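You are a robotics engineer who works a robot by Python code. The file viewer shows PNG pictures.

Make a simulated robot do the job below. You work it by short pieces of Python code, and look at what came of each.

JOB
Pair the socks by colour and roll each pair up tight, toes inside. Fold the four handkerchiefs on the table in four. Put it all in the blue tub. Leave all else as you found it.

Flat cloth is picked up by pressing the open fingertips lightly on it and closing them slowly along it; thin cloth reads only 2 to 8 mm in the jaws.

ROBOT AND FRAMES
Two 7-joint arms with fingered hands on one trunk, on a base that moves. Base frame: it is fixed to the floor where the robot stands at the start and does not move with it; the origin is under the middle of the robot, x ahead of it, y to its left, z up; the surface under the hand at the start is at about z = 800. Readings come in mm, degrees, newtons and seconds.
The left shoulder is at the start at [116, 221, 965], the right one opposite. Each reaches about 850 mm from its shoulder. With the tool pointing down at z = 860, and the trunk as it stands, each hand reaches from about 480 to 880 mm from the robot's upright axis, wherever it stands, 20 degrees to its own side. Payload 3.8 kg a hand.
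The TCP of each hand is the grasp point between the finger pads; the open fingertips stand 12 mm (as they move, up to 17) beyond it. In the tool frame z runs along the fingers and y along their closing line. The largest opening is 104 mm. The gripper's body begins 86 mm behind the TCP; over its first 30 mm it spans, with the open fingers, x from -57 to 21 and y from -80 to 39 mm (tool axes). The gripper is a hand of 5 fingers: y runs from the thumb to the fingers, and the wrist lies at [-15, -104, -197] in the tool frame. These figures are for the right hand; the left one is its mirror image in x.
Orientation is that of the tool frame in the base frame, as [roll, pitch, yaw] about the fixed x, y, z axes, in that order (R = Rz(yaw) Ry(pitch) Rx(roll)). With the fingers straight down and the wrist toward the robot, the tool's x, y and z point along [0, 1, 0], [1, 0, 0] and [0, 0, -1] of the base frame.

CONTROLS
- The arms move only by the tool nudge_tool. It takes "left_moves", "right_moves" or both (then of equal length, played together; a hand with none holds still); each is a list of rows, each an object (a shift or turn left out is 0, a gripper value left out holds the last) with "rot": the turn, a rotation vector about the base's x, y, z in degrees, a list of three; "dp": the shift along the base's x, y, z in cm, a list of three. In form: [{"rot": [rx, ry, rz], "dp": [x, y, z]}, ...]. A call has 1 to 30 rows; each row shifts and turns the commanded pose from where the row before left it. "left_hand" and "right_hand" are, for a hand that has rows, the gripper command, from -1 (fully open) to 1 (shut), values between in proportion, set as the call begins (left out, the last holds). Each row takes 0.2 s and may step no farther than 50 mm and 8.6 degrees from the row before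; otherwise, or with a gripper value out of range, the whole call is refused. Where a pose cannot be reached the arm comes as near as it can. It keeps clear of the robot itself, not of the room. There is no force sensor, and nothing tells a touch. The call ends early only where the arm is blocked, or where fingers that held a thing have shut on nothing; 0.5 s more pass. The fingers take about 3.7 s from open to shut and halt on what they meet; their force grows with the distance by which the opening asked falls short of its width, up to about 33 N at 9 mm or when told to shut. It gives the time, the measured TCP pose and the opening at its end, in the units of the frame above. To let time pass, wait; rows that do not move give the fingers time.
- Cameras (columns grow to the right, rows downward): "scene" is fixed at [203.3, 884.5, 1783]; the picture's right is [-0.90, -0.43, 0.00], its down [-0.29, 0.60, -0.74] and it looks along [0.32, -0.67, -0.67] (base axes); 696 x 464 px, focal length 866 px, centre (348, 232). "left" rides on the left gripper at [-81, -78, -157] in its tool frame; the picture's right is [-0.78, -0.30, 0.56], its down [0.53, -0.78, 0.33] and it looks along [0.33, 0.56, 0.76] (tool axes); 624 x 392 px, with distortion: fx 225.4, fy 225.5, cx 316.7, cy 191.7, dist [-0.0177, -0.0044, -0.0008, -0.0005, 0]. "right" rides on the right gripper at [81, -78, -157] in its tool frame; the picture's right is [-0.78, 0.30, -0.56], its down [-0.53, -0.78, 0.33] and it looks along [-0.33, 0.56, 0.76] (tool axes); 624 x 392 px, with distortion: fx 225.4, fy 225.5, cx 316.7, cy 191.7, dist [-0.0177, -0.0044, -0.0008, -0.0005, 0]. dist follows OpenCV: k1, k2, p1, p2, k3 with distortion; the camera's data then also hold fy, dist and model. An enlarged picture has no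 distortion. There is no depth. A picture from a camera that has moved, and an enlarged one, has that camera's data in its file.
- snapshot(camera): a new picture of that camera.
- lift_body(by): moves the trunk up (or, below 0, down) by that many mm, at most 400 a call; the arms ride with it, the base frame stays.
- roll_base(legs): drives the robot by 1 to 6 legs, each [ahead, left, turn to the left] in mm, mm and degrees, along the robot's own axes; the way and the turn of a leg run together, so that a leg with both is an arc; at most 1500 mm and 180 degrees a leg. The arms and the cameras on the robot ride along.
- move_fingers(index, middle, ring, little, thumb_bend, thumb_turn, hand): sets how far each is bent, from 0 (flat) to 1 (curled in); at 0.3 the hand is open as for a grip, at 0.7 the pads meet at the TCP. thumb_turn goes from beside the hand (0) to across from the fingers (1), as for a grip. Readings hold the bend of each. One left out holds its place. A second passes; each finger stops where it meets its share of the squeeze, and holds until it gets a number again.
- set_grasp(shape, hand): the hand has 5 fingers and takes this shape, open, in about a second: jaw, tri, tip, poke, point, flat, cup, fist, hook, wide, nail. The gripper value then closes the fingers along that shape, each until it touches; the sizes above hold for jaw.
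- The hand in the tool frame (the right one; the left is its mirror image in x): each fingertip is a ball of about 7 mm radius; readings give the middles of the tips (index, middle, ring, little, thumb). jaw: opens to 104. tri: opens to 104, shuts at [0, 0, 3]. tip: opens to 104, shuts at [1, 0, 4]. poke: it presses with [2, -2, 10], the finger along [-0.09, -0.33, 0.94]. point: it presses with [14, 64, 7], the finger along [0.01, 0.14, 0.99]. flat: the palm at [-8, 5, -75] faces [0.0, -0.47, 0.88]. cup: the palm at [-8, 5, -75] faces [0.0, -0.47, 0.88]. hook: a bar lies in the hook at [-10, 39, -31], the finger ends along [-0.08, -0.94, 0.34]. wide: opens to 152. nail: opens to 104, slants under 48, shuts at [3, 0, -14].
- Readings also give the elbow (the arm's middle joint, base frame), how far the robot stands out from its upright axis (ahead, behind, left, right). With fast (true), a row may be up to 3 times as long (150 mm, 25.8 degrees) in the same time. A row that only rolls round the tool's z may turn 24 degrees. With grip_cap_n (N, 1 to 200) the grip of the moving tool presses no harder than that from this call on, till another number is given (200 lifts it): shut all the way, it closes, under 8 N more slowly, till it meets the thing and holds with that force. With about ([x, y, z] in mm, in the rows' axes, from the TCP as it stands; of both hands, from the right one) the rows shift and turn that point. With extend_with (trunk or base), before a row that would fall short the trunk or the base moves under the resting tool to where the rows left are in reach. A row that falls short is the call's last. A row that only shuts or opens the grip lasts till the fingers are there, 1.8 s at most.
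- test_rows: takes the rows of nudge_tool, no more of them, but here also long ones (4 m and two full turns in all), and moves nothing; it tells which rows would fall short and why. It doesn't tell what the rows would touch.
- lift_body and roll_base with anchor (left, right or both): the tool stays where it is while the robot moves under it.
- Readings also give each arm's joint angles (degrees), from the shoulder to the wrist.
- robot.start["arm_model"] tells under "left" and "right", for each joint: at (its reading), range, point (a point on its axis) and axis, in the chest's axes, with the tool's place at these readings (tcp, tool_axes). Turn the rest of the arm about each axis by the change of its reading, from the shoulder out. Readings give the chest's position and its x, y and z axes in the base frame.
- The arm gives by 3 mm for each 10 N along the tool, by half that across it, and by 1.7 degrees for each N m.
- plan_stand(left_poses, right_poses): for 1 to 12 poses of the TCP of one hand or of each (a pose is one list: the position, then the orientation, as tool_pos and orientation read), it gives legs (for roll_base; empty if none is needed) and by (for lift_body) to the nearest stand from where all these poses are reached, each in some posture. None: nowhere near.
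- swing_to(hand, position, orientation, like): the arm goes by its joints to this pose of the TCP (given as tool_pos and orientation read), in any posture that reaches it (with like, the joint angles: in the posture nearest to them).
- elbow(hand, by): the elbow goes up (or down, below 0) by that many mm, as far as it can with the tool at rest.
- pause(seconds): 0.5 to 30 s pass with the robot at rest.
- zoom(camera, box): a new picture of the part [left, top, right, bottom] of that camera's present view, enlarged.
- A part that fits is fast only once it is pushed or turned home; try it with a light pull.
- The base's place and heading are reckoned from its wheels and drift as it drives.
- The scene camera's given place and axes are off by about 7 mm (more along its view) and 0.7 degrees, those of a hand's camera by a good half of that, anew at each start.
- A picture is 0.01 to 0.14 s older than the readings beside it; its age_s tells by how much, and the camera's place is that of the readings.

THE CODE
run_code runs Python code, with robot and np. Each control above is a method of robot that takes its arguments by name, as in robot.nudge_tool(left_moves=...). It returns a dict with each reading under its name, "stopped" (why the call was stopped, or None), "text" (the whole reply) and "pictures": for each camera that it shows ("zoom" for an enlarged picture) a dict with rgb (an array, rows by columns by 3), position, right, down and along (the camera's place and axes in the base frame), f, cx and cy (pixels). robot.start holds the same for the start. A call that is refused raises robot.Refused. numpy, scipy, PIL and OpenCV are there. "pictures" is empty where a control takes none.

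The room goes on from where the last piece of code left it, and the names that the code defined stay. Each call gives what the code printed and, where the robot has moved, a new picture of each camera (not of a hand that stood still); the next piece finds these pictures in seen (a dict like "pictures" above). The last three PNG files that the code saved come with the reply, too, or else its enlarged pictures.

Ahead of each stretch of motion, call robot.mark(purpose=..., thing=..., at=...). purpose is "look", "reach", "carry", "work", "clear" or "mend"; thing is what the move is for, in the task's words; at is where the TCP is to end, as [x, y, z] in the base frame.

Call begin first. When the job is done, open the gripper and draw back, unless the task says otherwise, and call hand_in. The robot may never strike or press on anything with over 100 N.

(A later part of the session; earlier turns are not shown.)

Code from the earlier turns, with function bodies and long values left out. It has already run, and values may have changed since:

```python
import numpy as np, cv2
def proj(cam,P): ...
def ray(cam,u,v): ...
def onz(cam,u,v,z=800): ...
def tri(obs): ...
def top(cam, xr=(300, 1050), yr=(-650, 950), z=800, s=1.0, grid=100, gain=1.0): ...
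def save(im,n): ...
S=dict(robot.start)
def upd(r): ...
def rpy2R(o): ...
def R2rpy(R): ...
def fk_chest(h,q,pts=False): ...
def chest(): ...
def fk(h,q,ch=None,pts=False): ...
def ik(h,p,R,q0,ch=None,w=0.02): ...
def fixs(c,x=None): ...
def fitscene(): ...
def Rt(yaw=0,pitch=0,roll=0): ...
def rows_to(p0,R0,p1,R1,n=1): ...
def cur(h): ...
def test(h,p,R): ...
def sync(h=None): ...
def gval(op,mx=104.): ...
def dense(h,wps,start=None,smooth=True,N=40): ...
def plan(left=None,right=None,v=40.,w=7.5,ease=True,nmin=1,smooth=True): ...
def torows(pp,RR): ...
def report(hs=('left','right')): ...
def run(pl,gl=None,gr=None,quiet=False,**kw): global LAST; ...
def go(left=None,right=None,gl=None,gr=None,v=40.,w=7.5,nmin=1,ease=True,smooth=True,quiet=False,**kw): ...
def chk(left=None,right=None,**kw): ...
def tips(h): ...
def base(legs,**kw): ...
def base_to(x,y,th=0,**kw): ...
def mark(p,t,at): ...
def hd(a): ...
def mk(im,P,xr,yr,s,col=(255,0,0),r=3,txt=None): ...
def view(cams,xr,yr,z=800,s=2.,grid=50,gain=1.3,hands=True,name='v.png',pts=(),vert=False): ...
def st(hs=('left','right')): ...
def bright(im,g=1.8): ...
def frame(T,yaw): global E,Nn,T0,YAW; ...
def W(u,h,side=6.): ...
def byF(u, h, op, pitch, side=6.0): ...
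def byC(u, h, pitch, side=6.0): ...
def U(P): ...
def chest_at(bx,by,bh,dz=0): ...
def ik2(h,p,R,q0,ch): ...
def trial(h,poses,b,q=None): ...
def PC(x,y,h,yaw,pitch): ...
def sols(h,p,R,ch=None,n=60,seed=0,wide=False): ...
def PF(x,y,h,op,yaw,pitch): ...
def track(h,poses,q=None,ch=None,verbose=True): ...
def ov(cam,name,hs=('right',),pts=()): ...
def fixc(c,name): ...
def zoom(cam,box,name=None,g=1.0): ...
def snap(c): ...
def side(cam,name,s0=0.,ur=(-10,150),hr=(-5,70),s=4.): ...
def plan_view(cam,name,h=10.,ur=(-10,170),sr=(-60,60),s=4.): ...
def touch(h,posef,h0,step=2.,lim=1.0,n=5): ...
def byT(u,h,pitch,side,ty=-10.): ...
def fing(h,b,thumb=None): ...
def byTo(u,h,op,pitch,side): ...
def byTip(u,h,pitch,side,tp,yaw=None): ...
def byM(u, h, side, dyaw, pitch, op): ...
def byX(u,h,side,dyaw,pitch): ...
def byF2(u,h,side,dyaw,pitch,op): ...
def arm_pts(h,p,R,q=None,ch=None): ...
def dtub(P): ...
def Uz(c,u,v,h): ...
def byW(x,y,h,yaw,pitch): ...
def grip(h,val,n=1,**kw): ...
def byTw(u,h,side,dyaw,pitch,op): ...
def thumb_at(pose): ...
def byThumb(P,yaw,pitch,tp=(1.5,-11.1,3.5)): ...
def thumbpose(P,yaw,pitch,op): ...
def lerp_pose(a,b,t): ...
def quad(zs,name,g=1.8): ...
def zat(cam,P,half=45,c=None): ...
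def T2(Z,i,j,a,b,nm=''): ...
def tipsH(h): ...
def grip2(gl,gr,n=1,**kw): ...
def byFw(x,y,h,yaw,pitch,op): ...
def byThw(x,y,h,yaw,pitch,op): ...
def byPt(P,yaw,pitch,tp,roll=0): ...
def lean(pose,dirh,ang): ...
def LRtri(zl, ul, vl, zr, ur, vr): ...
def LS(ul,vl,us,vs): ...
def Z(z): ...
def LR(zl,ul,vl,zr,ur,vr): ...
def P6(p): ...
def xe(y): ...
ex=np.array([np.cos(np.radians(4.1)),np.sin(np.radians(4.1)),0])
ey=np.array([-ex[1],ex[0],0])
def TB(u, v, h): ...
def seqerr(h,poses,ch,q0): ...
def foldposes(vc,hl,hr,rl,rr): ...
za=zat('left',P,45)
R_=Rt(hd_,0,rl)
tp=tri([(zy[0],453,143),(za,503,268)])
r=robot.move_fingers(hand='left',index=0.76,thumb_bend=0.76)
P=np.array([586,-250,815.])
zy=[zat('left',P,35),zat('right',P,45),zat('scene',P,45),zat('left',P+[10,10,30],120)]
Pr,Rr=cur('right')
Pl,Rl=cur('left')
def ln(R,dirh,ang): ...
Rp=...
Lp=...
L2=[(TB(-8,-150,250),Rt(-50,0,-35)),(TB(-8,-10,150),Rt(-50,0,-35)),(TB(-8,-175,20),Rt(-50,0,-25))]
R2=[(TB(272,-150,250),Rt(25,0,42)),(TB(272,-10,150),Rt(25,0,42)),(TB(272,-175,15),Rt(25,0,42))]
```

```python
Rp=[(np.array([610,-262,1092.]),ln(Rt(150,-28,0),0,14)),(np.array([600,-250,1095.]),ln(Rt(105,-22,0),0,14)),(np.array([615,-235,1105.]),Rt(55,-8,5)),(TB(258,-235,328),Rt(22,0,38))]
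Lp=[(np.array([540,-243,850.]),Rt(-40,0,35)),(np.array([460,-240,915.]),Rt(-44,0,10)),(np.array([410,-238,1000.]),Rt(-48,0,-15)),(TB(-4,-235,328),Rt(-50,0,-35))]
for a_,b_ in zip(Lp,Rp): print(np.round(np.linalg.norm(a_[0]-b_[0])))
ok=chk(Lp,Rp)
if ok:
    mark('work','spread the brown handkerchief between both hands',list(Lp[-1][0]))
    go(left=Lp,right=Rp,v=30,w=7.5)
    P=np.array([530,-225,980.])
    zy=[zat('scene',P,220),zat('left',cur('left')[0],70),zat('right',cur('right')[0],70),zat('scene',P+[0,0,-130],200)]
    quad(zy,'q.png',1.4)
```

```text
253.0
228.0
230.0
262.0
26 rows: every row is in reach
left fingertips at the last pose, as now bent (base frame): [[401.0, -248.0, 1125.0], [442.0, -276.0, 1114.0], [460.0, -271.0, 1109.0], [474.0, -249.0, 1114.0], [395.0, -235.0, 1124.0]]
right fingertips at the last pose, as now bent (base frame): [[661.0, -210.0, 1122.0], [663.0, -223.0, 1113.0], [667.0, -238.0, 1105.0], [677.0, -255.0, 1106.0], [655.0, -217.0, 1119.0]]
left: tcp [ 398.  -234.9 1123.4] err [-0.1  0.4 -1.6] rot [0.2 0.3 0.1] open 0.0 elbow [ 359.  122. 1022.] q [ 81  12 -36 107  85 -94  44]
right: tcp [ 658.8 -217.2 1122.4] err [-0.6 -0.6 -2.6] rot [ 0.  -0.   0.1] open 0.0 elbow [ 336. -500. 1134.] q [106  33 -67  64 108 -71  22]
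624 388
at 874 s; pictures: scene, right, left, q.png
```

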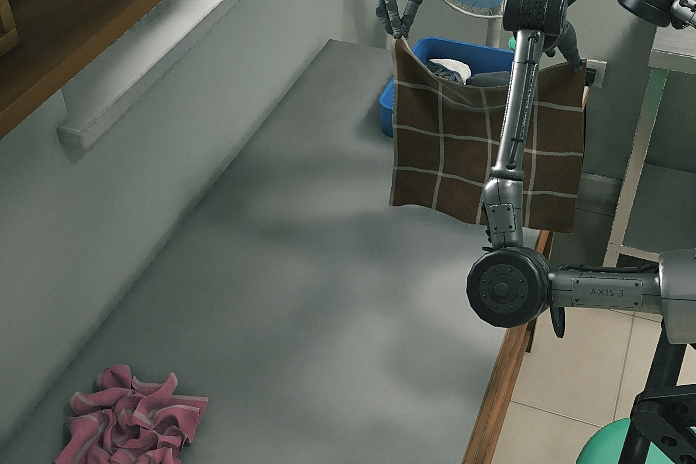

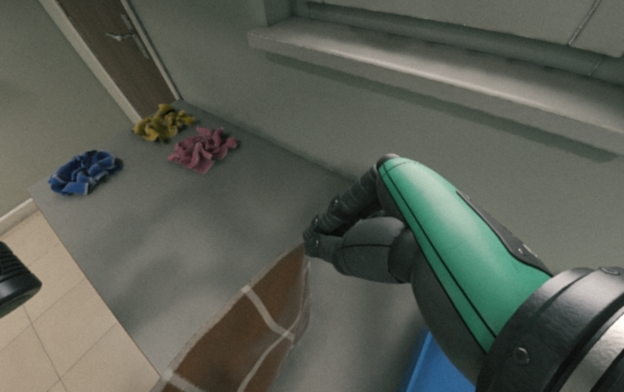

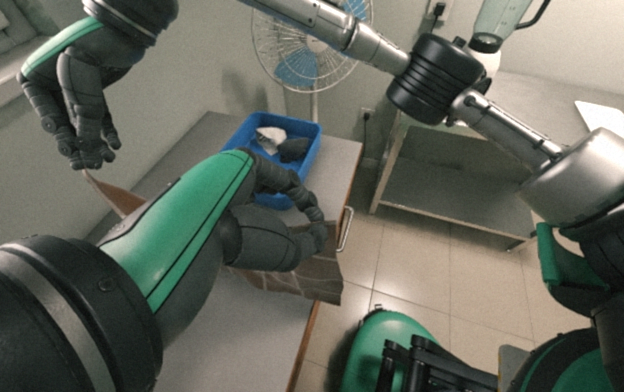

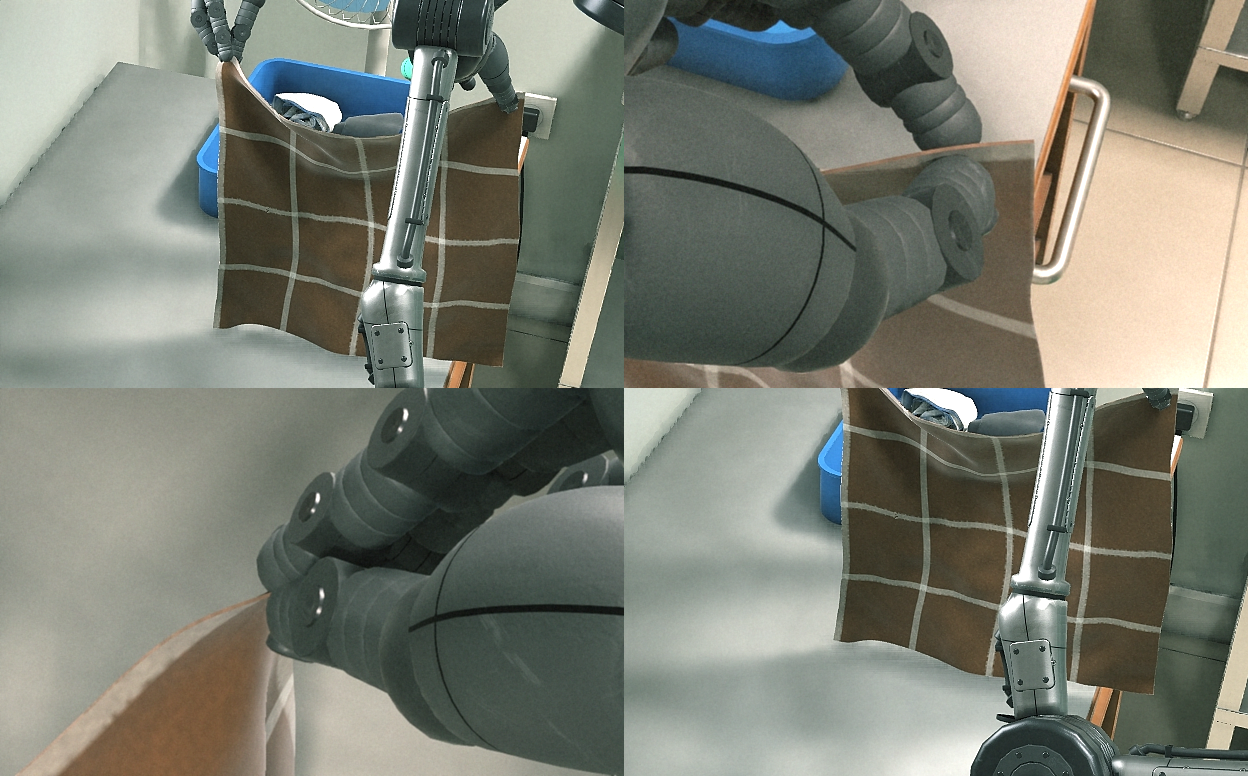

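```python
def onplane(cam,u,v,p0,n):
    o=np.array(cam['position']); d=onz(cam,u,v,0)-o
    return o+d*((p0-o)@n)/(d@n)
def uvh(P):
    # inverse of TB
    v=P[1]
    for _ in range(4):
        u=(P-TB(0,v,0))@ex; v=P[1]-u*ex[1]
    return np.round([u,v,P[2]-797],1)
p0=cur('left')[0]
zs=zy[0]
for nm,(u,v) in dict(A=(226,60),B=(524,93),D=(214,329),C=(502,366),mid=(350,137),Am=(219,197),Bm=(519,242),Dm=(300,335),Cm=(430,360)).items():
    print(nm,uvh(onplane(zs,u,v,p0,ey)))
print('tips',uvh(tips('right')[[0,4]].mean(0)),uvh(tips('left')[[0,4]].mean(0)))
print(proj(zs,tips('right')[[0,4]].mean(0)),proj(zs,tips('left')[[0,4]].mean(0)))
cl=snap('left')
print(tri([(cl,340,305),(zs,502,366)]))
print([uvh(onz(cl,340,305,z)) for z in (810,820,830,840)])
print([uvh(onz(cl,*p,797)) for p in [(362,143),(345,200),(318,300),(290,388)]])
```

```text
A [ 264.3 -234.6  318.9]
B [ -17.7 -234.6  342.8]
D [ 267.6 -234.6  -23.5]
C [ -50.7 -234.6   24.3]
mid [ 135.4 -234.6  261.5]
Am [ 266.8 -234.6  158. ]
Bm [ -40.9 -234.6  182.9]
Dm [ 167.5 -234.6   -1.2]
Cm [  23.5 -234.6    8.6]
tips [ 256.2 -231.7  323.2] [  -5.5 -241.2  328.4]
[233.01693877  58.86904455] [509.06441084 100.76988268]
(array([ 351.6616888 , -240.99217628,  818.9311809 ]), [np.float64(0.15241726602253733), np.float64(0.152417266022647)])
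[array([ -51.2, -238.8,   13. ]), array([ -50.8, -237.2,   23. ]), array([ -50.5, -235.6,   33. ]), array([ -50.1, -233.9,   43. ])]
[array([   5.9, -714.6,    0. ]), array([   2.8, -487.8,    0. ]), array([  -6.7, -235.6,    0. ]), array([ -5.8, -88.6,   0. ])]
at 874 s; pictures: none, as the robot has not moved
```

```python
RL=Rt(-50,0,-35); RRr=Rt(22,0,38)
def pinchoff(h):
    P,R=cur(h); return R.T@(tips(h)[[0,4]].mean(0)-P)
oL,oR=pinchoff('left'),pinchoff('right'); print(oL,oR)
def PL(u,v,h,R=None):
    R=RL if R is None else R; return (TB(u,v,h)-R@oL,R)
def PR(u,v,h,R=None):
    R=RRr if R is None else R; return (TB(u,v,h)-R@oR,R)
path=[(-232,322),(-212,303),(-160,255),(-95,195),(-25,140)]
Lp=[PL(-20,v-8,h) for v,h in path]; Rp=[PR(278,v,h+17) for v,h in path]
if chk(Lp,Rp):
    mark('work','lay the brown handkerchief for the first fold',list(Lp[-1][0]))
    go(left=Lp[:1],right=Rp[:1],v=15,quiet=True)
    go(left=Lp[1:],right=Rp[1:],v=22)
    P=TB(130,-120,30)
    zy=[zat('scene',P,240),zat('left',TB(30,-170,0),150),zat('right',TB(230,-170,0),150),zat('scene',TB(130,-160,0),190)]
    quad(zy,'q.png',1.4)
```

```text
[-5.35  4.5   1.25] [1.85 0.15 4.2 ]
9 rows: every row is in reach
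left fingertips at the last pose, as now bent (base frame): [[371.0, -41.0, 936.0], [412.0, -68.0, 923.0], [430.0, -63.0, 919.0], [445.0, -42.0, 924.0], [365.0, -28.0, 935.0]]
right fingertips at the last pose, as now bent (base frame): [[667.0, -2.0, 953.0], [669.0, -15.0, 944.0], [673.0, -30.0, 936.0], [683.0, -47.0, 937.0], [661.0, -9.0, 950.0]]
left: tcp [368.6 -27.2 933.6] err [-0.   0.5 -1.4] rot [-0.   0.3  0.2] open 0.0 elbow [164. 290. 914.] q [ 27  47  -7 129  96 -87  12]
right: tcp [665.5  -9.7 953.3] err [-0.1 -0.8 -2.9] rot [-0.2 -0.3  0.1] open 0.0 elbow [ 370. -387. 1074.] q [ 95  10 -78  58  95 -47  31]
624 388
at 879 s; pictures: scene, right, left, q.png
```

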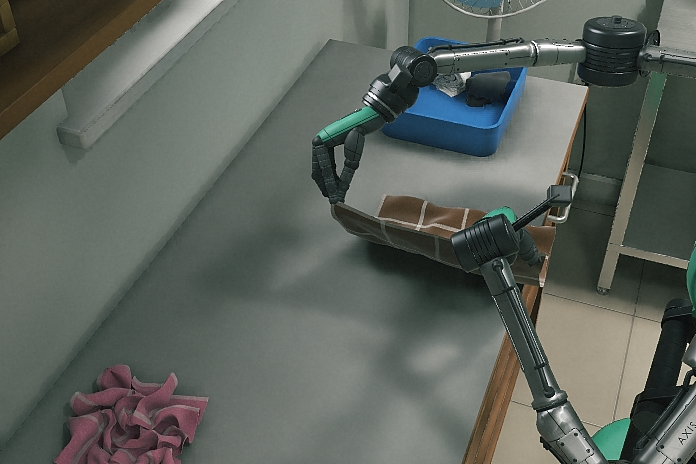

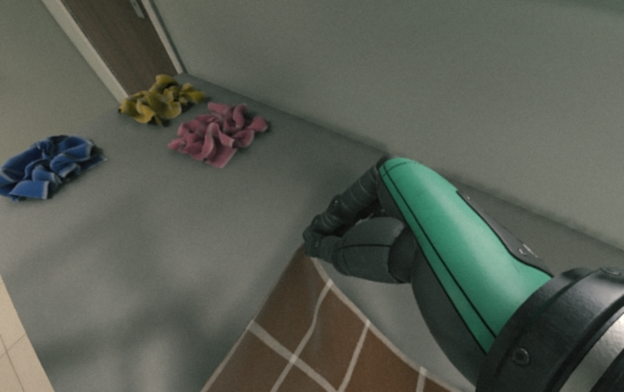

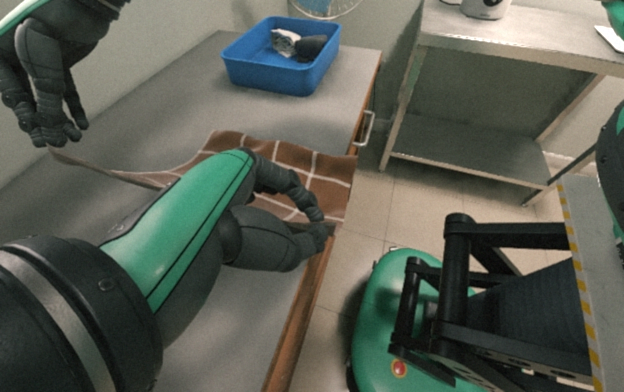

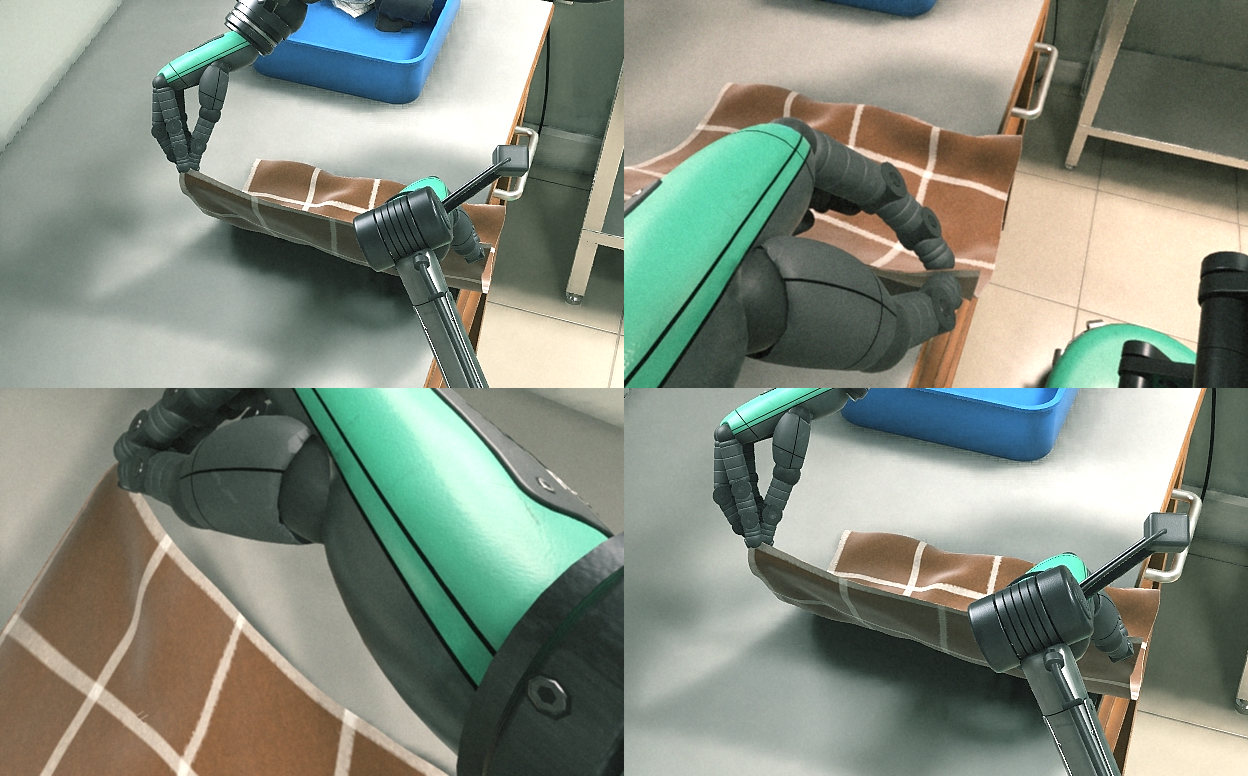

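```python
zl=zy[1]; zs=zy[3]
print('D left',uvh(onz(zl,727-624,83,799)),'scene',uvh(onz(zs,845-624,530-388,799)))
print('C left',[uvh(onz(zl,1022-624,135,z)) for z in (790,795,799)],'scene',[uvh(onz(zs,1160-624,589-388,z)) for z in (790,795,799)])
print('edge left',[uvh(onz(zl,u-624,v,797)) for u,v in [(1003,132),(1022,55),(960,300),(937,385)]])
print('edge scene',[uvh(onz(zs,u-624,v-388,797)) for u,v in [(1141,585),(1175,480),(1200,395),(1084,770)]])
print('c3 near',uvh(onz(zl,1008-624,200,797)),'c2 near',uvh(onz(zl,994-624,268,800)),'far c3',uvh(onz(zl,700-624,128,799)))
print('stripes',[uvh(onz(zl,u-624,v,800)) for u,v in [(792,92),(860,104),(935,126)]])
zr=zy[2]; print('far by right cam',[uvh(onz(zr,u,v-388,z)) for (u,v,z) in [(355,711,800),(355,711,810),(355,711,820)]])
za=zat('left',TB(-20,-180,0),60); zb=zat('scene',TB(-20,-180,0),50); zc=zat('left',TB(280,-200,0),60); zd=zat('right',cur('right')[0],25)
quad([za,zb,zc,zd],'q.png',1.5)
```

```text
D left [ 281.7 -235.6    2. ] scene [ 281.7 -237.     2. ]
C left [array([ -21.9, -268.3,   -7. ]), array([ -22.3, -263.3,   -2. ]), array([ -22.6, -259.3,    2. ])] scene [array([ -19.8, -272.8,   -7. ]), array([ -20.3, -267. ,   -2. ]), array([ -20.6, -262.3,    2. ])]
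edge left [array([  -4.6, -259.5,    0. ]), array([   4.3, -378.9,    0. ]), array([-16.5, -84.5,   0. ]), array([-19.9, -22.8,   0. ])]
edge scene [array([  -2.8, -263.8,   -0. ]), array([  -0.5, -433.7,    0. ]), array([   4.2, -591.4,    0. ]), array([ -8.4, -19.2,   0. ])]
c3 near [ -28.  -183.6    0. ] c2 near [ -33.4 -116.1    3. ] far c3 [ 268.8 -171.8    2. ]
stripes [array([ 210.3, -243.5,    3. ]), array([ 137.9, -249.1,    3. ]), array([  57.9, -243.8,    3. ])]
far by right cam [array([ 274.1, -182.4,    3. ]), array([ 272.4, -179.3,   13. ]), array([ 270.7, -176.2,   23. ])]
624 388
at 879 s; pictures: q.png
```

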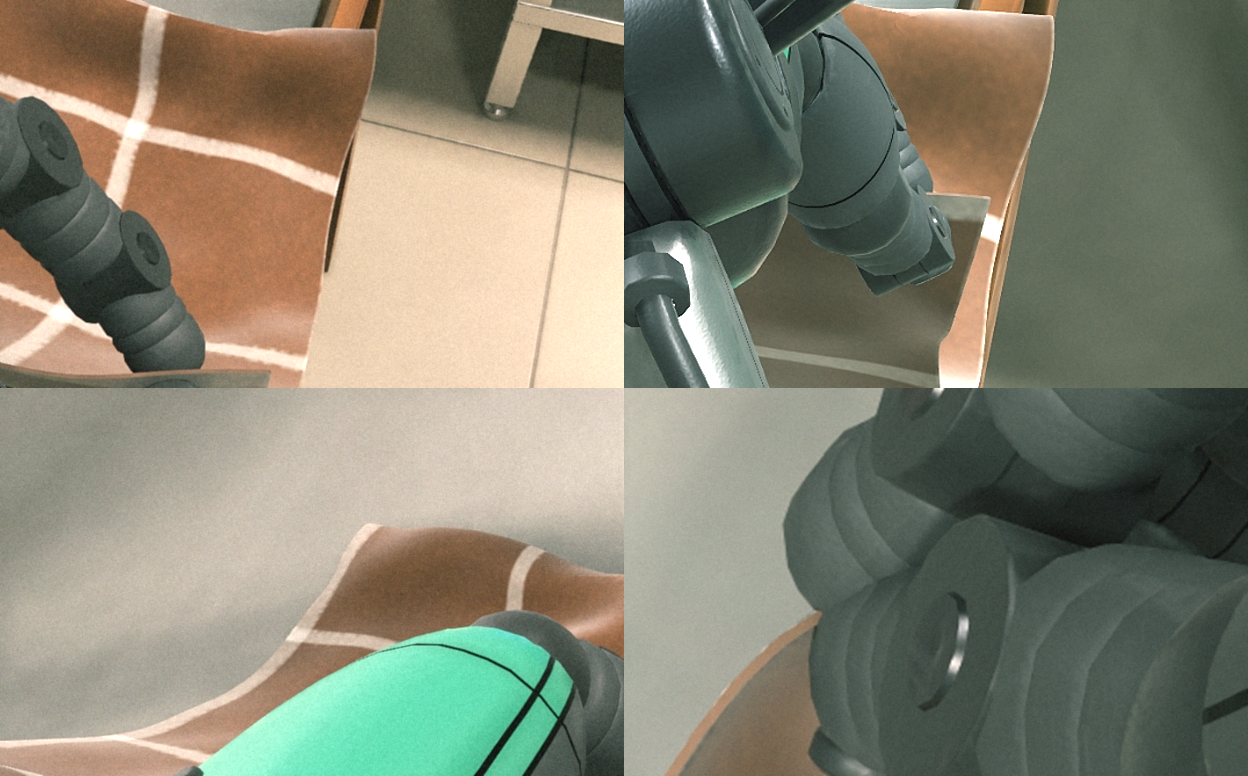

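```python
Lp=[PL(-17,-95,140),PL(-14,-165,120,Rt(-50,4,-33)),PL(-11,-212,78,Rt(-50,9,-29)),PL(-8,-240,32,Rt(-50,15,-25))]
Rp=[PR(279,-82,150),PR(280,-152,128,Rt(22,0,32)),PR(281,-198,84,Rt(22,0,24)),PR(282,-226,32,Rt(22,0,14))]
if chk(Lp,Rp):
    mark('work','fold the brown handkerchief in half',list(Lp[-1][0]))
    go(left=Lp,right=Rp,v=22)
    P=TB(130,-170,10)
    zy=[zat('scene',P,200),zat('left',TB(0,-220,10),80),zat('right',TB(260,-200,10),90),zat('scene',TB(260,-190,0),80)]
    quad(zy,'q.png',1.5)
```

```text
8 rows: every row is in reach
left fingertips at the last pose, as now bent (base frame): [[398.0, -247.0, 829.0], [441.0, -274.0, 832.0], [460.0, -268.0, 832.0], [472.0, -246.0, 840.0], [392.0, -235.0, 825.0]]
right fingertips at the last pose, as now bent (base frame): [[685.0, -202.0, 827.0], [688.0, -218.0, 823.0], [693.0, -235.0, 823.0], [702.0, -250.0, 831.0], [680.0, -211.0, 826.0]]
left: tcp [ 396.2 -233.4  824.8] err [ 0.2  0.6 -1.9] rot [0.1 0.2 0. ] open 0.0 elbow [194. 190. 853.] q [ 32  26 -44 122  53 -59  11]
right: tcp [ 683.9 -209.   830. ] err [ 0.3 -0.5 -2.6] rot [ 0.1 -0.1  0.3] open 0.0 elbow [ 339. -490. 1050.] q [ 90  31 -86  71  82 -46  21]
624 388
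at 883 s; pictures: scene, right, left, q.png
```

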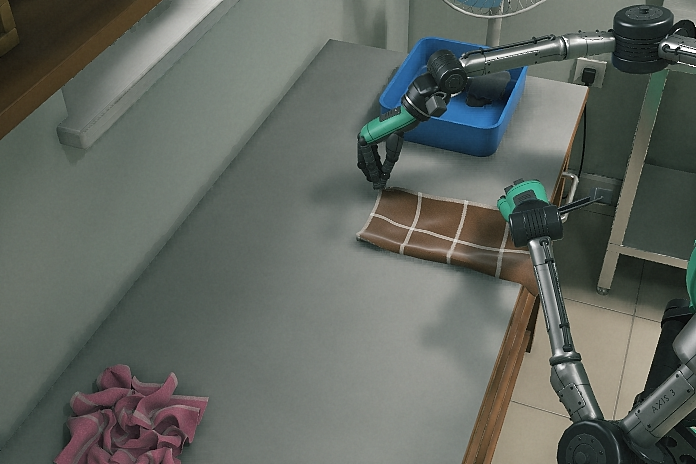

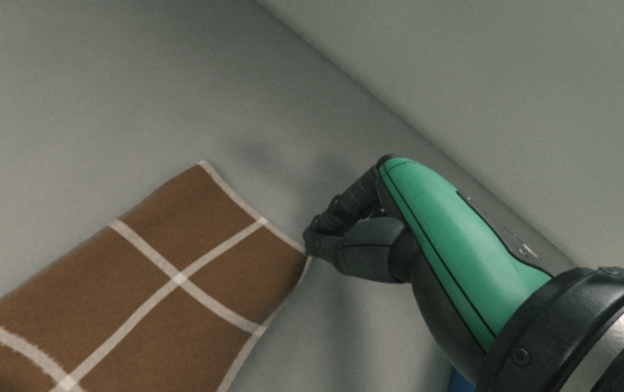

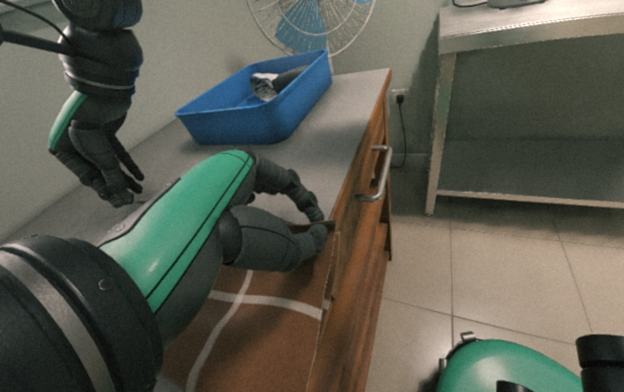

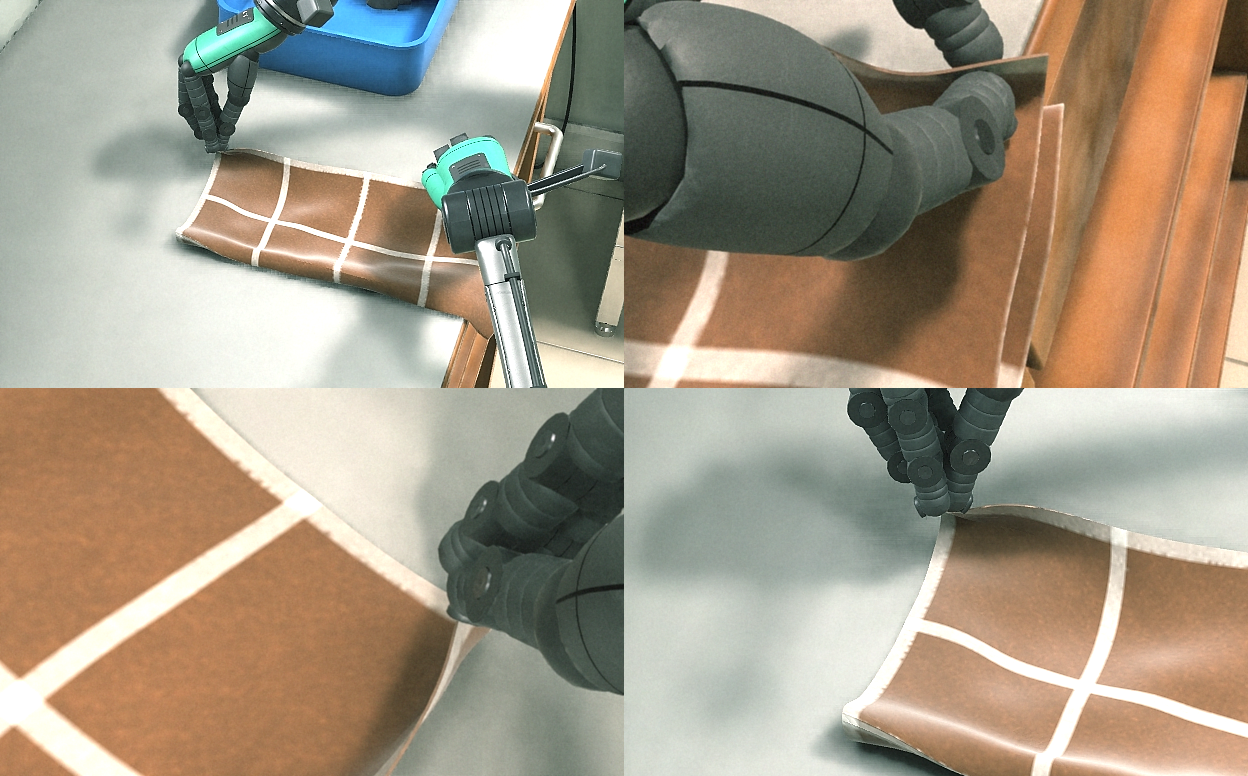

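```python
Lf=PL(-9,-248,17,Rt(-50,15,-25)); Rf=PR(283,-232,16,Rt(22,0,12))
go(left=[Lf],right=[Rf],v=12)
mark('clear','brown handkerchief',list(Lf[0]+[0,0,50]))
go(left=[Lf],right=[Rf],gl=gval(40),gr=gval(30),nmin=6,quiet=True)
zy=[zat('left',TB(0,-240,10),60),zat('right',TB(275,-225,10),60)]
go(left=[(Lf[0]+[-8,-4,45],Lf[1])],right=[(Rf[0]+[0,-8,50],Rf[1])],v=25)
zy+=[zat('scene',TB(130,-170,10),200),zat('left',TB(0,-220,10),80)]
quad(zy,'q.png',1.5)
qLn=np.array(S['left_joint angles'],float); qRn=np.array(S['right_joint angles'],float)
for bx in (-80,-50,-20,13):
    ch=chest_at(bx,-150,0)
    L=[(TB(-45,-115,0),Rt(-18,25,0)),(TB(120,-105,140),Rt(-22,10,-8)),(TB(265,-100,20),Rt(-25,0,-10))]
    R=[(TB(-35,-238,0),Rt(30,25,0)),(TB(125,-228,140),Rt(33,10,8)),(TB(275,-220,20),Rt(35,0,10))]
    eL,qsL=seqerr('left',L,ch,qLn); eR,qsR=seqerr('right',R,ch,qRn)
    print(bx,'L',np.round(eL),[np.round(q).astype(int).tolist() for q in qsL]); print('  R',np.round(eR),[np.round(q).astype(int).tolist() for q in qsR])
print(chk(L,R))
```

```text
left: tcp [ 396.  -242.   809.6] err [ 0.4  0.1 -2.1] rot [0.1 0.2 0. ] open 0.0 elbow [191. 184. 850.] q [ 31  25 -46 120  51 -57  10]
right: tcp [ 684.7 -215.1  813.5] err [-0.3 -0.8 -3.2] rot [ 0.3 -0.1  0.4] open 0.0 elbow [ 338. -490. 1045.] q [ 89  31 -87  70  80 -45  21]
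left: tcp [ 388.4 -245.8  854.5] err [ 0.8  0.3 -2.2] rot [0.1 0.2 0.1] open 40.6 elbow [207. 178. 855.] q [ 34  24 -45 124  50 -64  16]
right: tcp [ 685.3 -222.9  863.8] err [ 0.3 -0.6 -2.9] rot [ 0.4 -0.1  0.4] open 28.6 elbow [ 337. -499. 1063.] q [ 92  33 -84  73  82 -50  21]
624 388
-80 L [0. 0. 0.] [[6, 30, -40, 137, -16, -60, 39], [56, 24, -31, 106, 39, -81, 23], [76, 6, -35, 38, 50, -61, -9]]
  R [ 0.  0. 15.] [[52, 67, -75, 136, -2, -41, 70], [77, 41, -58, 98, 68, -60, 19], [89, -2, -52, 11, 77, -53, -30]]
-50 L [0. 0. 0.] [[0, 30, -40, 141, -21, -60, 38], [53, 27, -32, 113, 39, -83, 27], [68, 12, -36, 56, 48, -65, -1]]
  R [0. 0. 0.] [[53, 70, -81, 140, -9, -43, 75], [79, 46, -61, 106, 68, -59, 24], [85, 7, -60, 30, 79, -56, -19]]
-20 L [8. 0. 0.] [[-10, 25, -39, 143, -28, -56, 34], [50, 29, -31, 120, 39, -85, 29], [63, 16, -36, 68, 46, -69, 4]]
  R [9. 0. 0.] [[75, 72, -108, 143, -19, -45, 88], [95, 54, -81, 113, 71, -50, 33], [86, 19, -76, 51, 86, -52, -6]]
13 L [23.  0.  0.] [[-23, 18, -39, 143, -40, -48, 31], [47, 31, -30, 127, 38, -88, 33], [58, 20, -36, 80, 46, -71, 9]]
  R [29.  0.  0.] [[80, 72, -120, 143, -32, -45, 98], [102, 58, -89, 121, 70, -47, 40], [88, 27, -84, 66, 87, -48, 4]]
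30 rows: left hand would fall short: row 8, 9, 10, 11, 12, 13 (row 8: joint 4 at its end (1 is at the shoulder); short by 6.0 mm and 2.0 degrees; another posture of the arm reaches the last pose; with extend_with the robot looks for a place from which the rows are in reach)
right hand would fall short: row 9, 10, 11, 12, 13 (row 9: joint 4 at its end (1 is at the shoulder); short by 4.0 mm and 0.0 degrees; another posture of the arm reaches the last pose; with extend_with the robot looks for a place from which the rows are in reach)
left fingertips at the last pose, as now bent (base frame): [[679.0, -98.0, 812.0], [686.0, -83.0, 809.0], [694.0, -68.0, 810.0], [703.0, -54.0, 820.0], [632.0, -69.0, 812.0]]
right fingertips at the last pose, as now bent (base frame): [[690.0, -183.0, 811.0], [700.0, -196.0, 808.0], [710.0, -209.0, 810.0], [720.0, -222.0, 819.0], [657.0, -214.0, 811.0]]
False
at 890 s; pictures: scene, right, left, q.png
```

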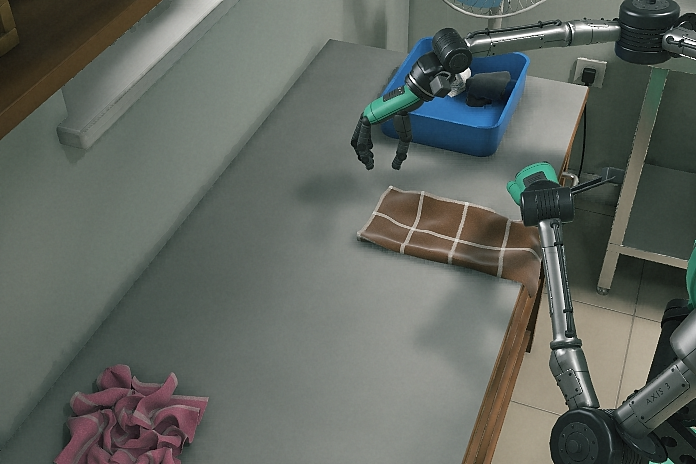

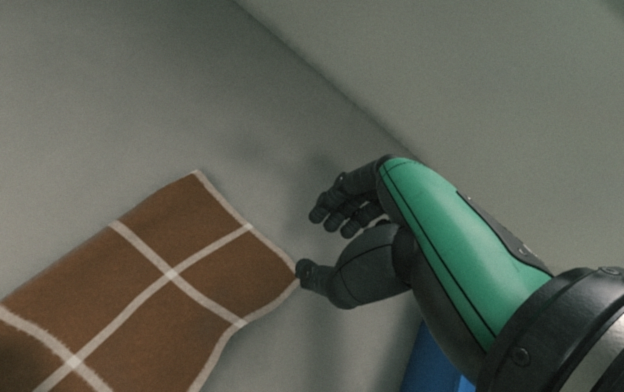

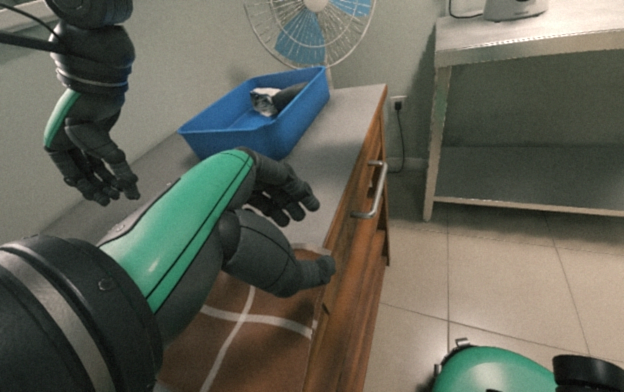

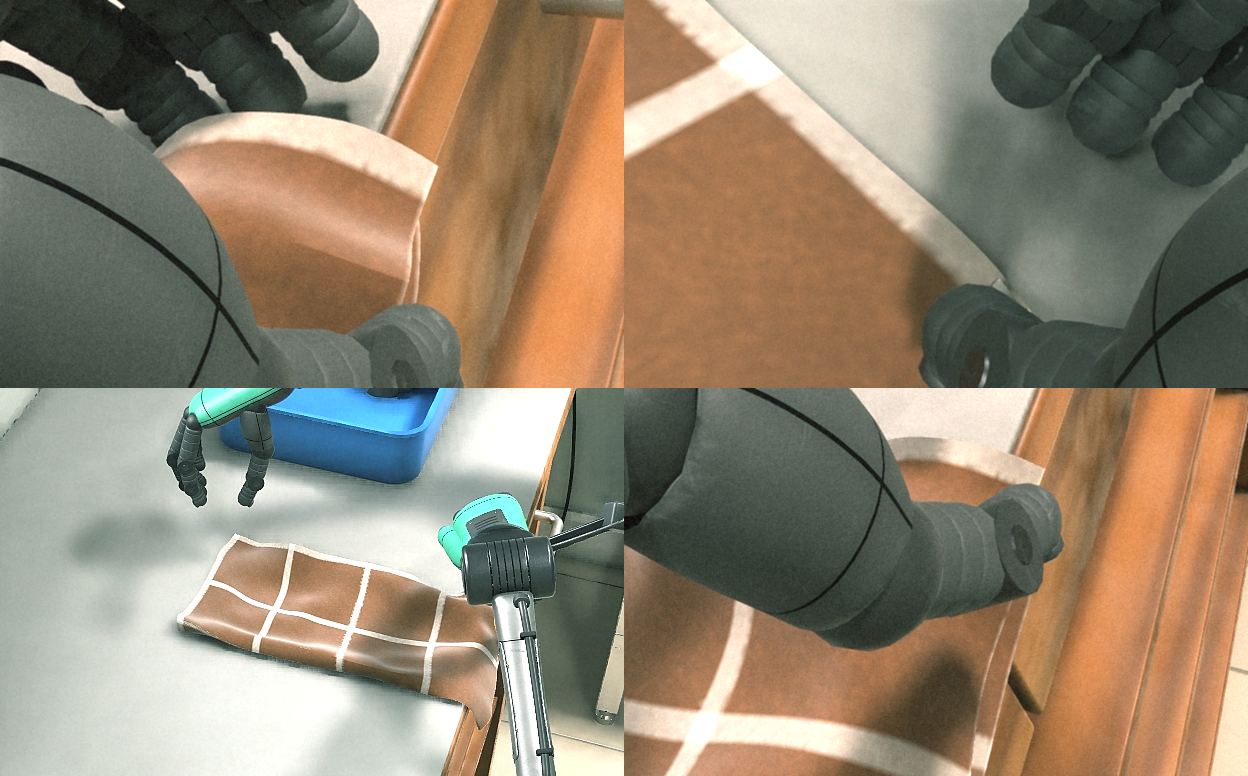

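```python
print(S['left_shape'],S['right_shape'])
mark('reach','near end of the half-folded brown handkerchief',list(TB(-45,-170,35)))
base_to(-58,-160,0)
report(['left','right'])
RL2=Rt(-18,24,0); RR2=Rt(28,24,0)
def TH(h,u,v,hh,R,ty=-32.):
    return (TB(u,v,hh)-R@np.array([0,ty,3.]),R)
Pl,Rl=cur('left'); Pr,Rr=cur('right')
Lp=[((Pl+TH('left',-62,-100,25,RL2)[0])/2+[0,20,12],Rt(-34,20,-12)),TH('left',-62,-100,25,RL2)]
Rp=[(np.array([490,-255,880.]),Rt(25,12,6)),TH('right',-55,-250,25,RR2)]
if chk(Lp,Rp):
    go(left=Lp,right=Rp,gl=gval(50),gr=gval(50),v=35)
    zy=[zat('left',TB(-15,-110,0),70),zat('right',TB(-15,-230,0),70),zat('scene',TB(-10,-150,0),110),zat('scene',TB(130,-170,10),200)]
    quad(zy,'q.png',1.5)
```

```text
jaw jaw
base [-56.9, -160.3, -0.2] None
left: tcp [ 315.9 -266.6  853.9] err [0. 0. 0.] rot [0. 0. 0.] open 40.6 elbow [135. 157. 854.] q [ 34  24 -45 124  50 -64  16]
right: tcp [ 613.  -244.1  863. ] err [0. 0. 0.] rot [0. 0. 0.] open 28.6 elbow [ 263. -520. 1063.] q [ 92  33 -84  73  82 -50  21]
8 rows: left hand would fall short: row 6, 7 (row 6: joint 4 at its end (1 is at the shoulder); short by 18.0 mm and 6.0 degrees; the last pose is in reach with the trunk moved by 50.0 mm; with extend_with the robot looks for a place from which the rows are in reach)
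left fingertips at the last pose, as now bent (base frame): [[379.0, -127.0, 846.0], [385.0, -111.0, 846.0], [389.0, -95.0, 850.0], [391.0, -80.0, 862.0], [333.0, -106.0, 824.0]]
right fingertips at the last pose, as now bent (base frame): [[389.0, -226.0, 844.0], [397.0, -241.0, 844.0], [404.0, -255.0, 848.0], [407.0, -270.0, 860.0], [355.0, -250.0, 827.0]]
at 891 s; pictures: scene, right, left
```

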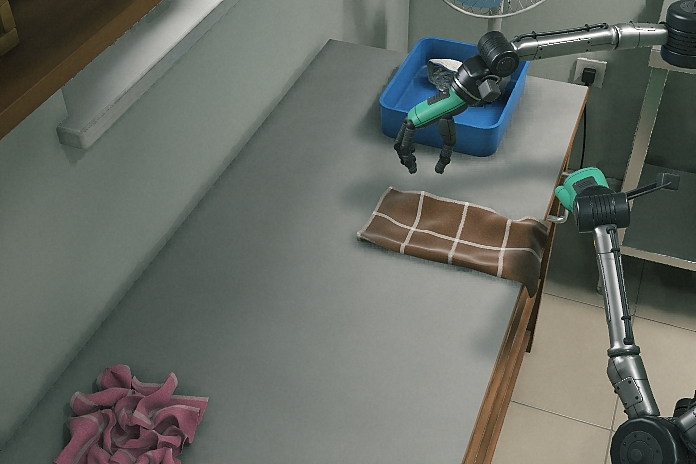

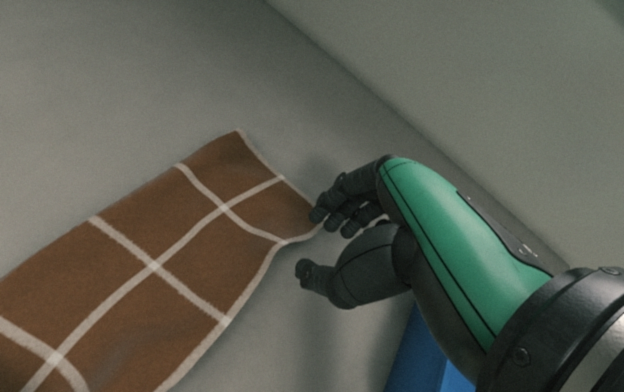

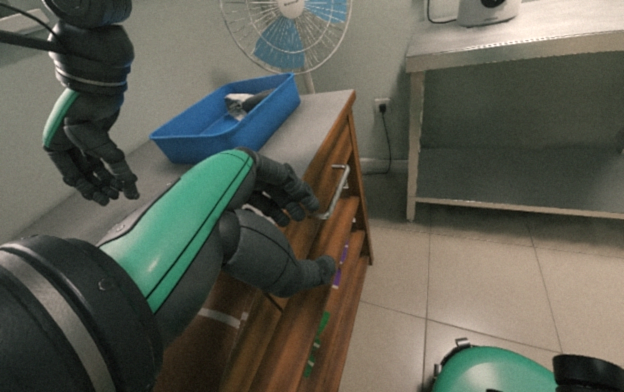

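```python
RL2=Rt(-26,20,0); RR2=Rt(28,22,0)
Pl,Rl=cur('left'); Pr,Rr=cur('right')
tl=TH('left',-55,-100,25,RL2)
Lp=[((Pl+tl[0])/2+[0,15,8],Rt(-40,17,-13)),tl]
Rp=[(np.array([490,-255,880.]),Rt(25,11,6)),TH('right',-48,-250,25,RR2)]
if chk(Lp,Rp):
    go(left=Lp,right=Rp,gl=gval(50),gr=gval(50),v=35)
    zy=[zat('left',TB(-15,-110,0),70),zat('right',TB(-15,-230,0),70),zat('scene',TB(-10,-150,0),110),zat('scene',TB(130,-170,10),200)]
    quad(zy,'q.png',1.5)
```

```text
8 rows: every row is in reach
left fingertips at the last pose, as now bent (base frame): [[384.0, -134.0, 842.0], [392.0, -119.0, 842.0], [398.0, -104.0, 846.0], [403.0, -90.0, 858.0], [340.0, -106.0, 824.0]]
right fingertips at the last pose, as now bent (base frame): [[397.0, -225.0, 842.0], [405.0, -240.0, 842.0], [412.0, -254.0, 846.0], [415.0, -269.0, 858.0], [362.0, -250.0, 826.0]]
left: tcp [ 363.5 -117.1  836.2] err [-0.1 -0.4  0.4] rot [ 0.1 -0.  -0.2] open 48.4 elbow [ 56. 226. 864.] q [ 17  38 -37 142   7 -68  33]
right: tcp [ 379.8 -240.   837.4] err [-0.7  0.   0.6] rot [0.1 0.  0. ] open 46.7 elbow [ 131. -641. 1036.] q [ 74  67 -90 141   8 -50  72]
624 388
at 894 s; pictures: scene, right, left, q.png
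```

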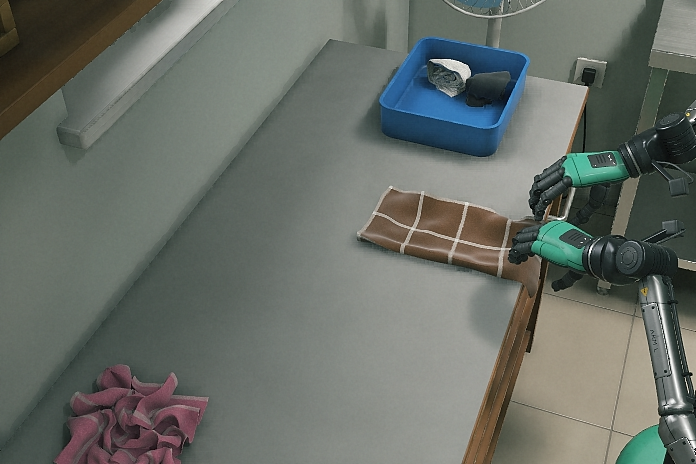

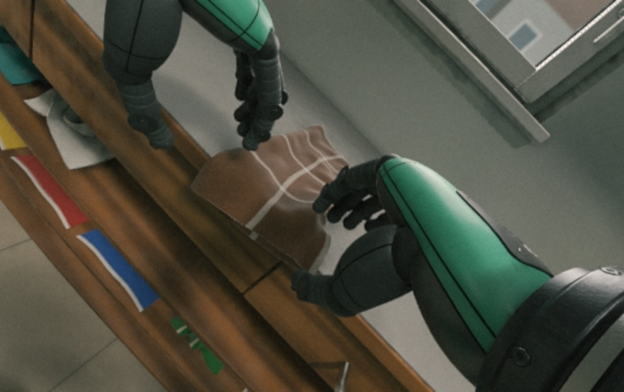

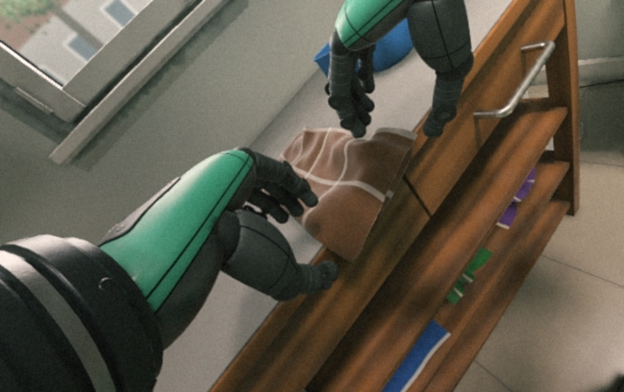

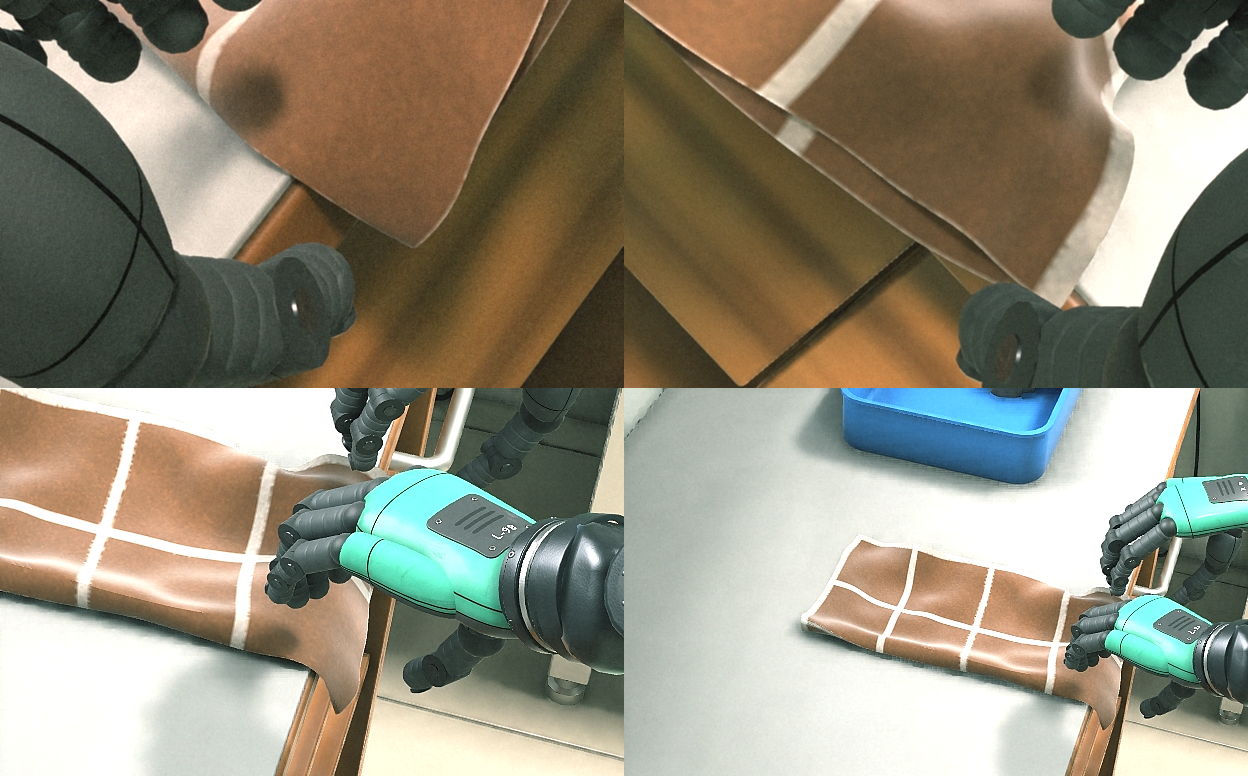

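```python
zl=zat('left',TB(-15,-175,0),115); zr=zat('right',TB(-15,-175,0),115)
zl2=zat('left',TB(-15,-240,0),45); zr2=zat('right',TB(-25,-115,-5),45)
quad([zl,zr,zl2,zr2],'q.png',1.6)
print(zl['position'],zr['position'])
```

```text
624 388
[ 212.08826 -136.02536  954.81318] [ 227.34069 -225.56744  957.37685]
at 894 s; pictures: q.png
```

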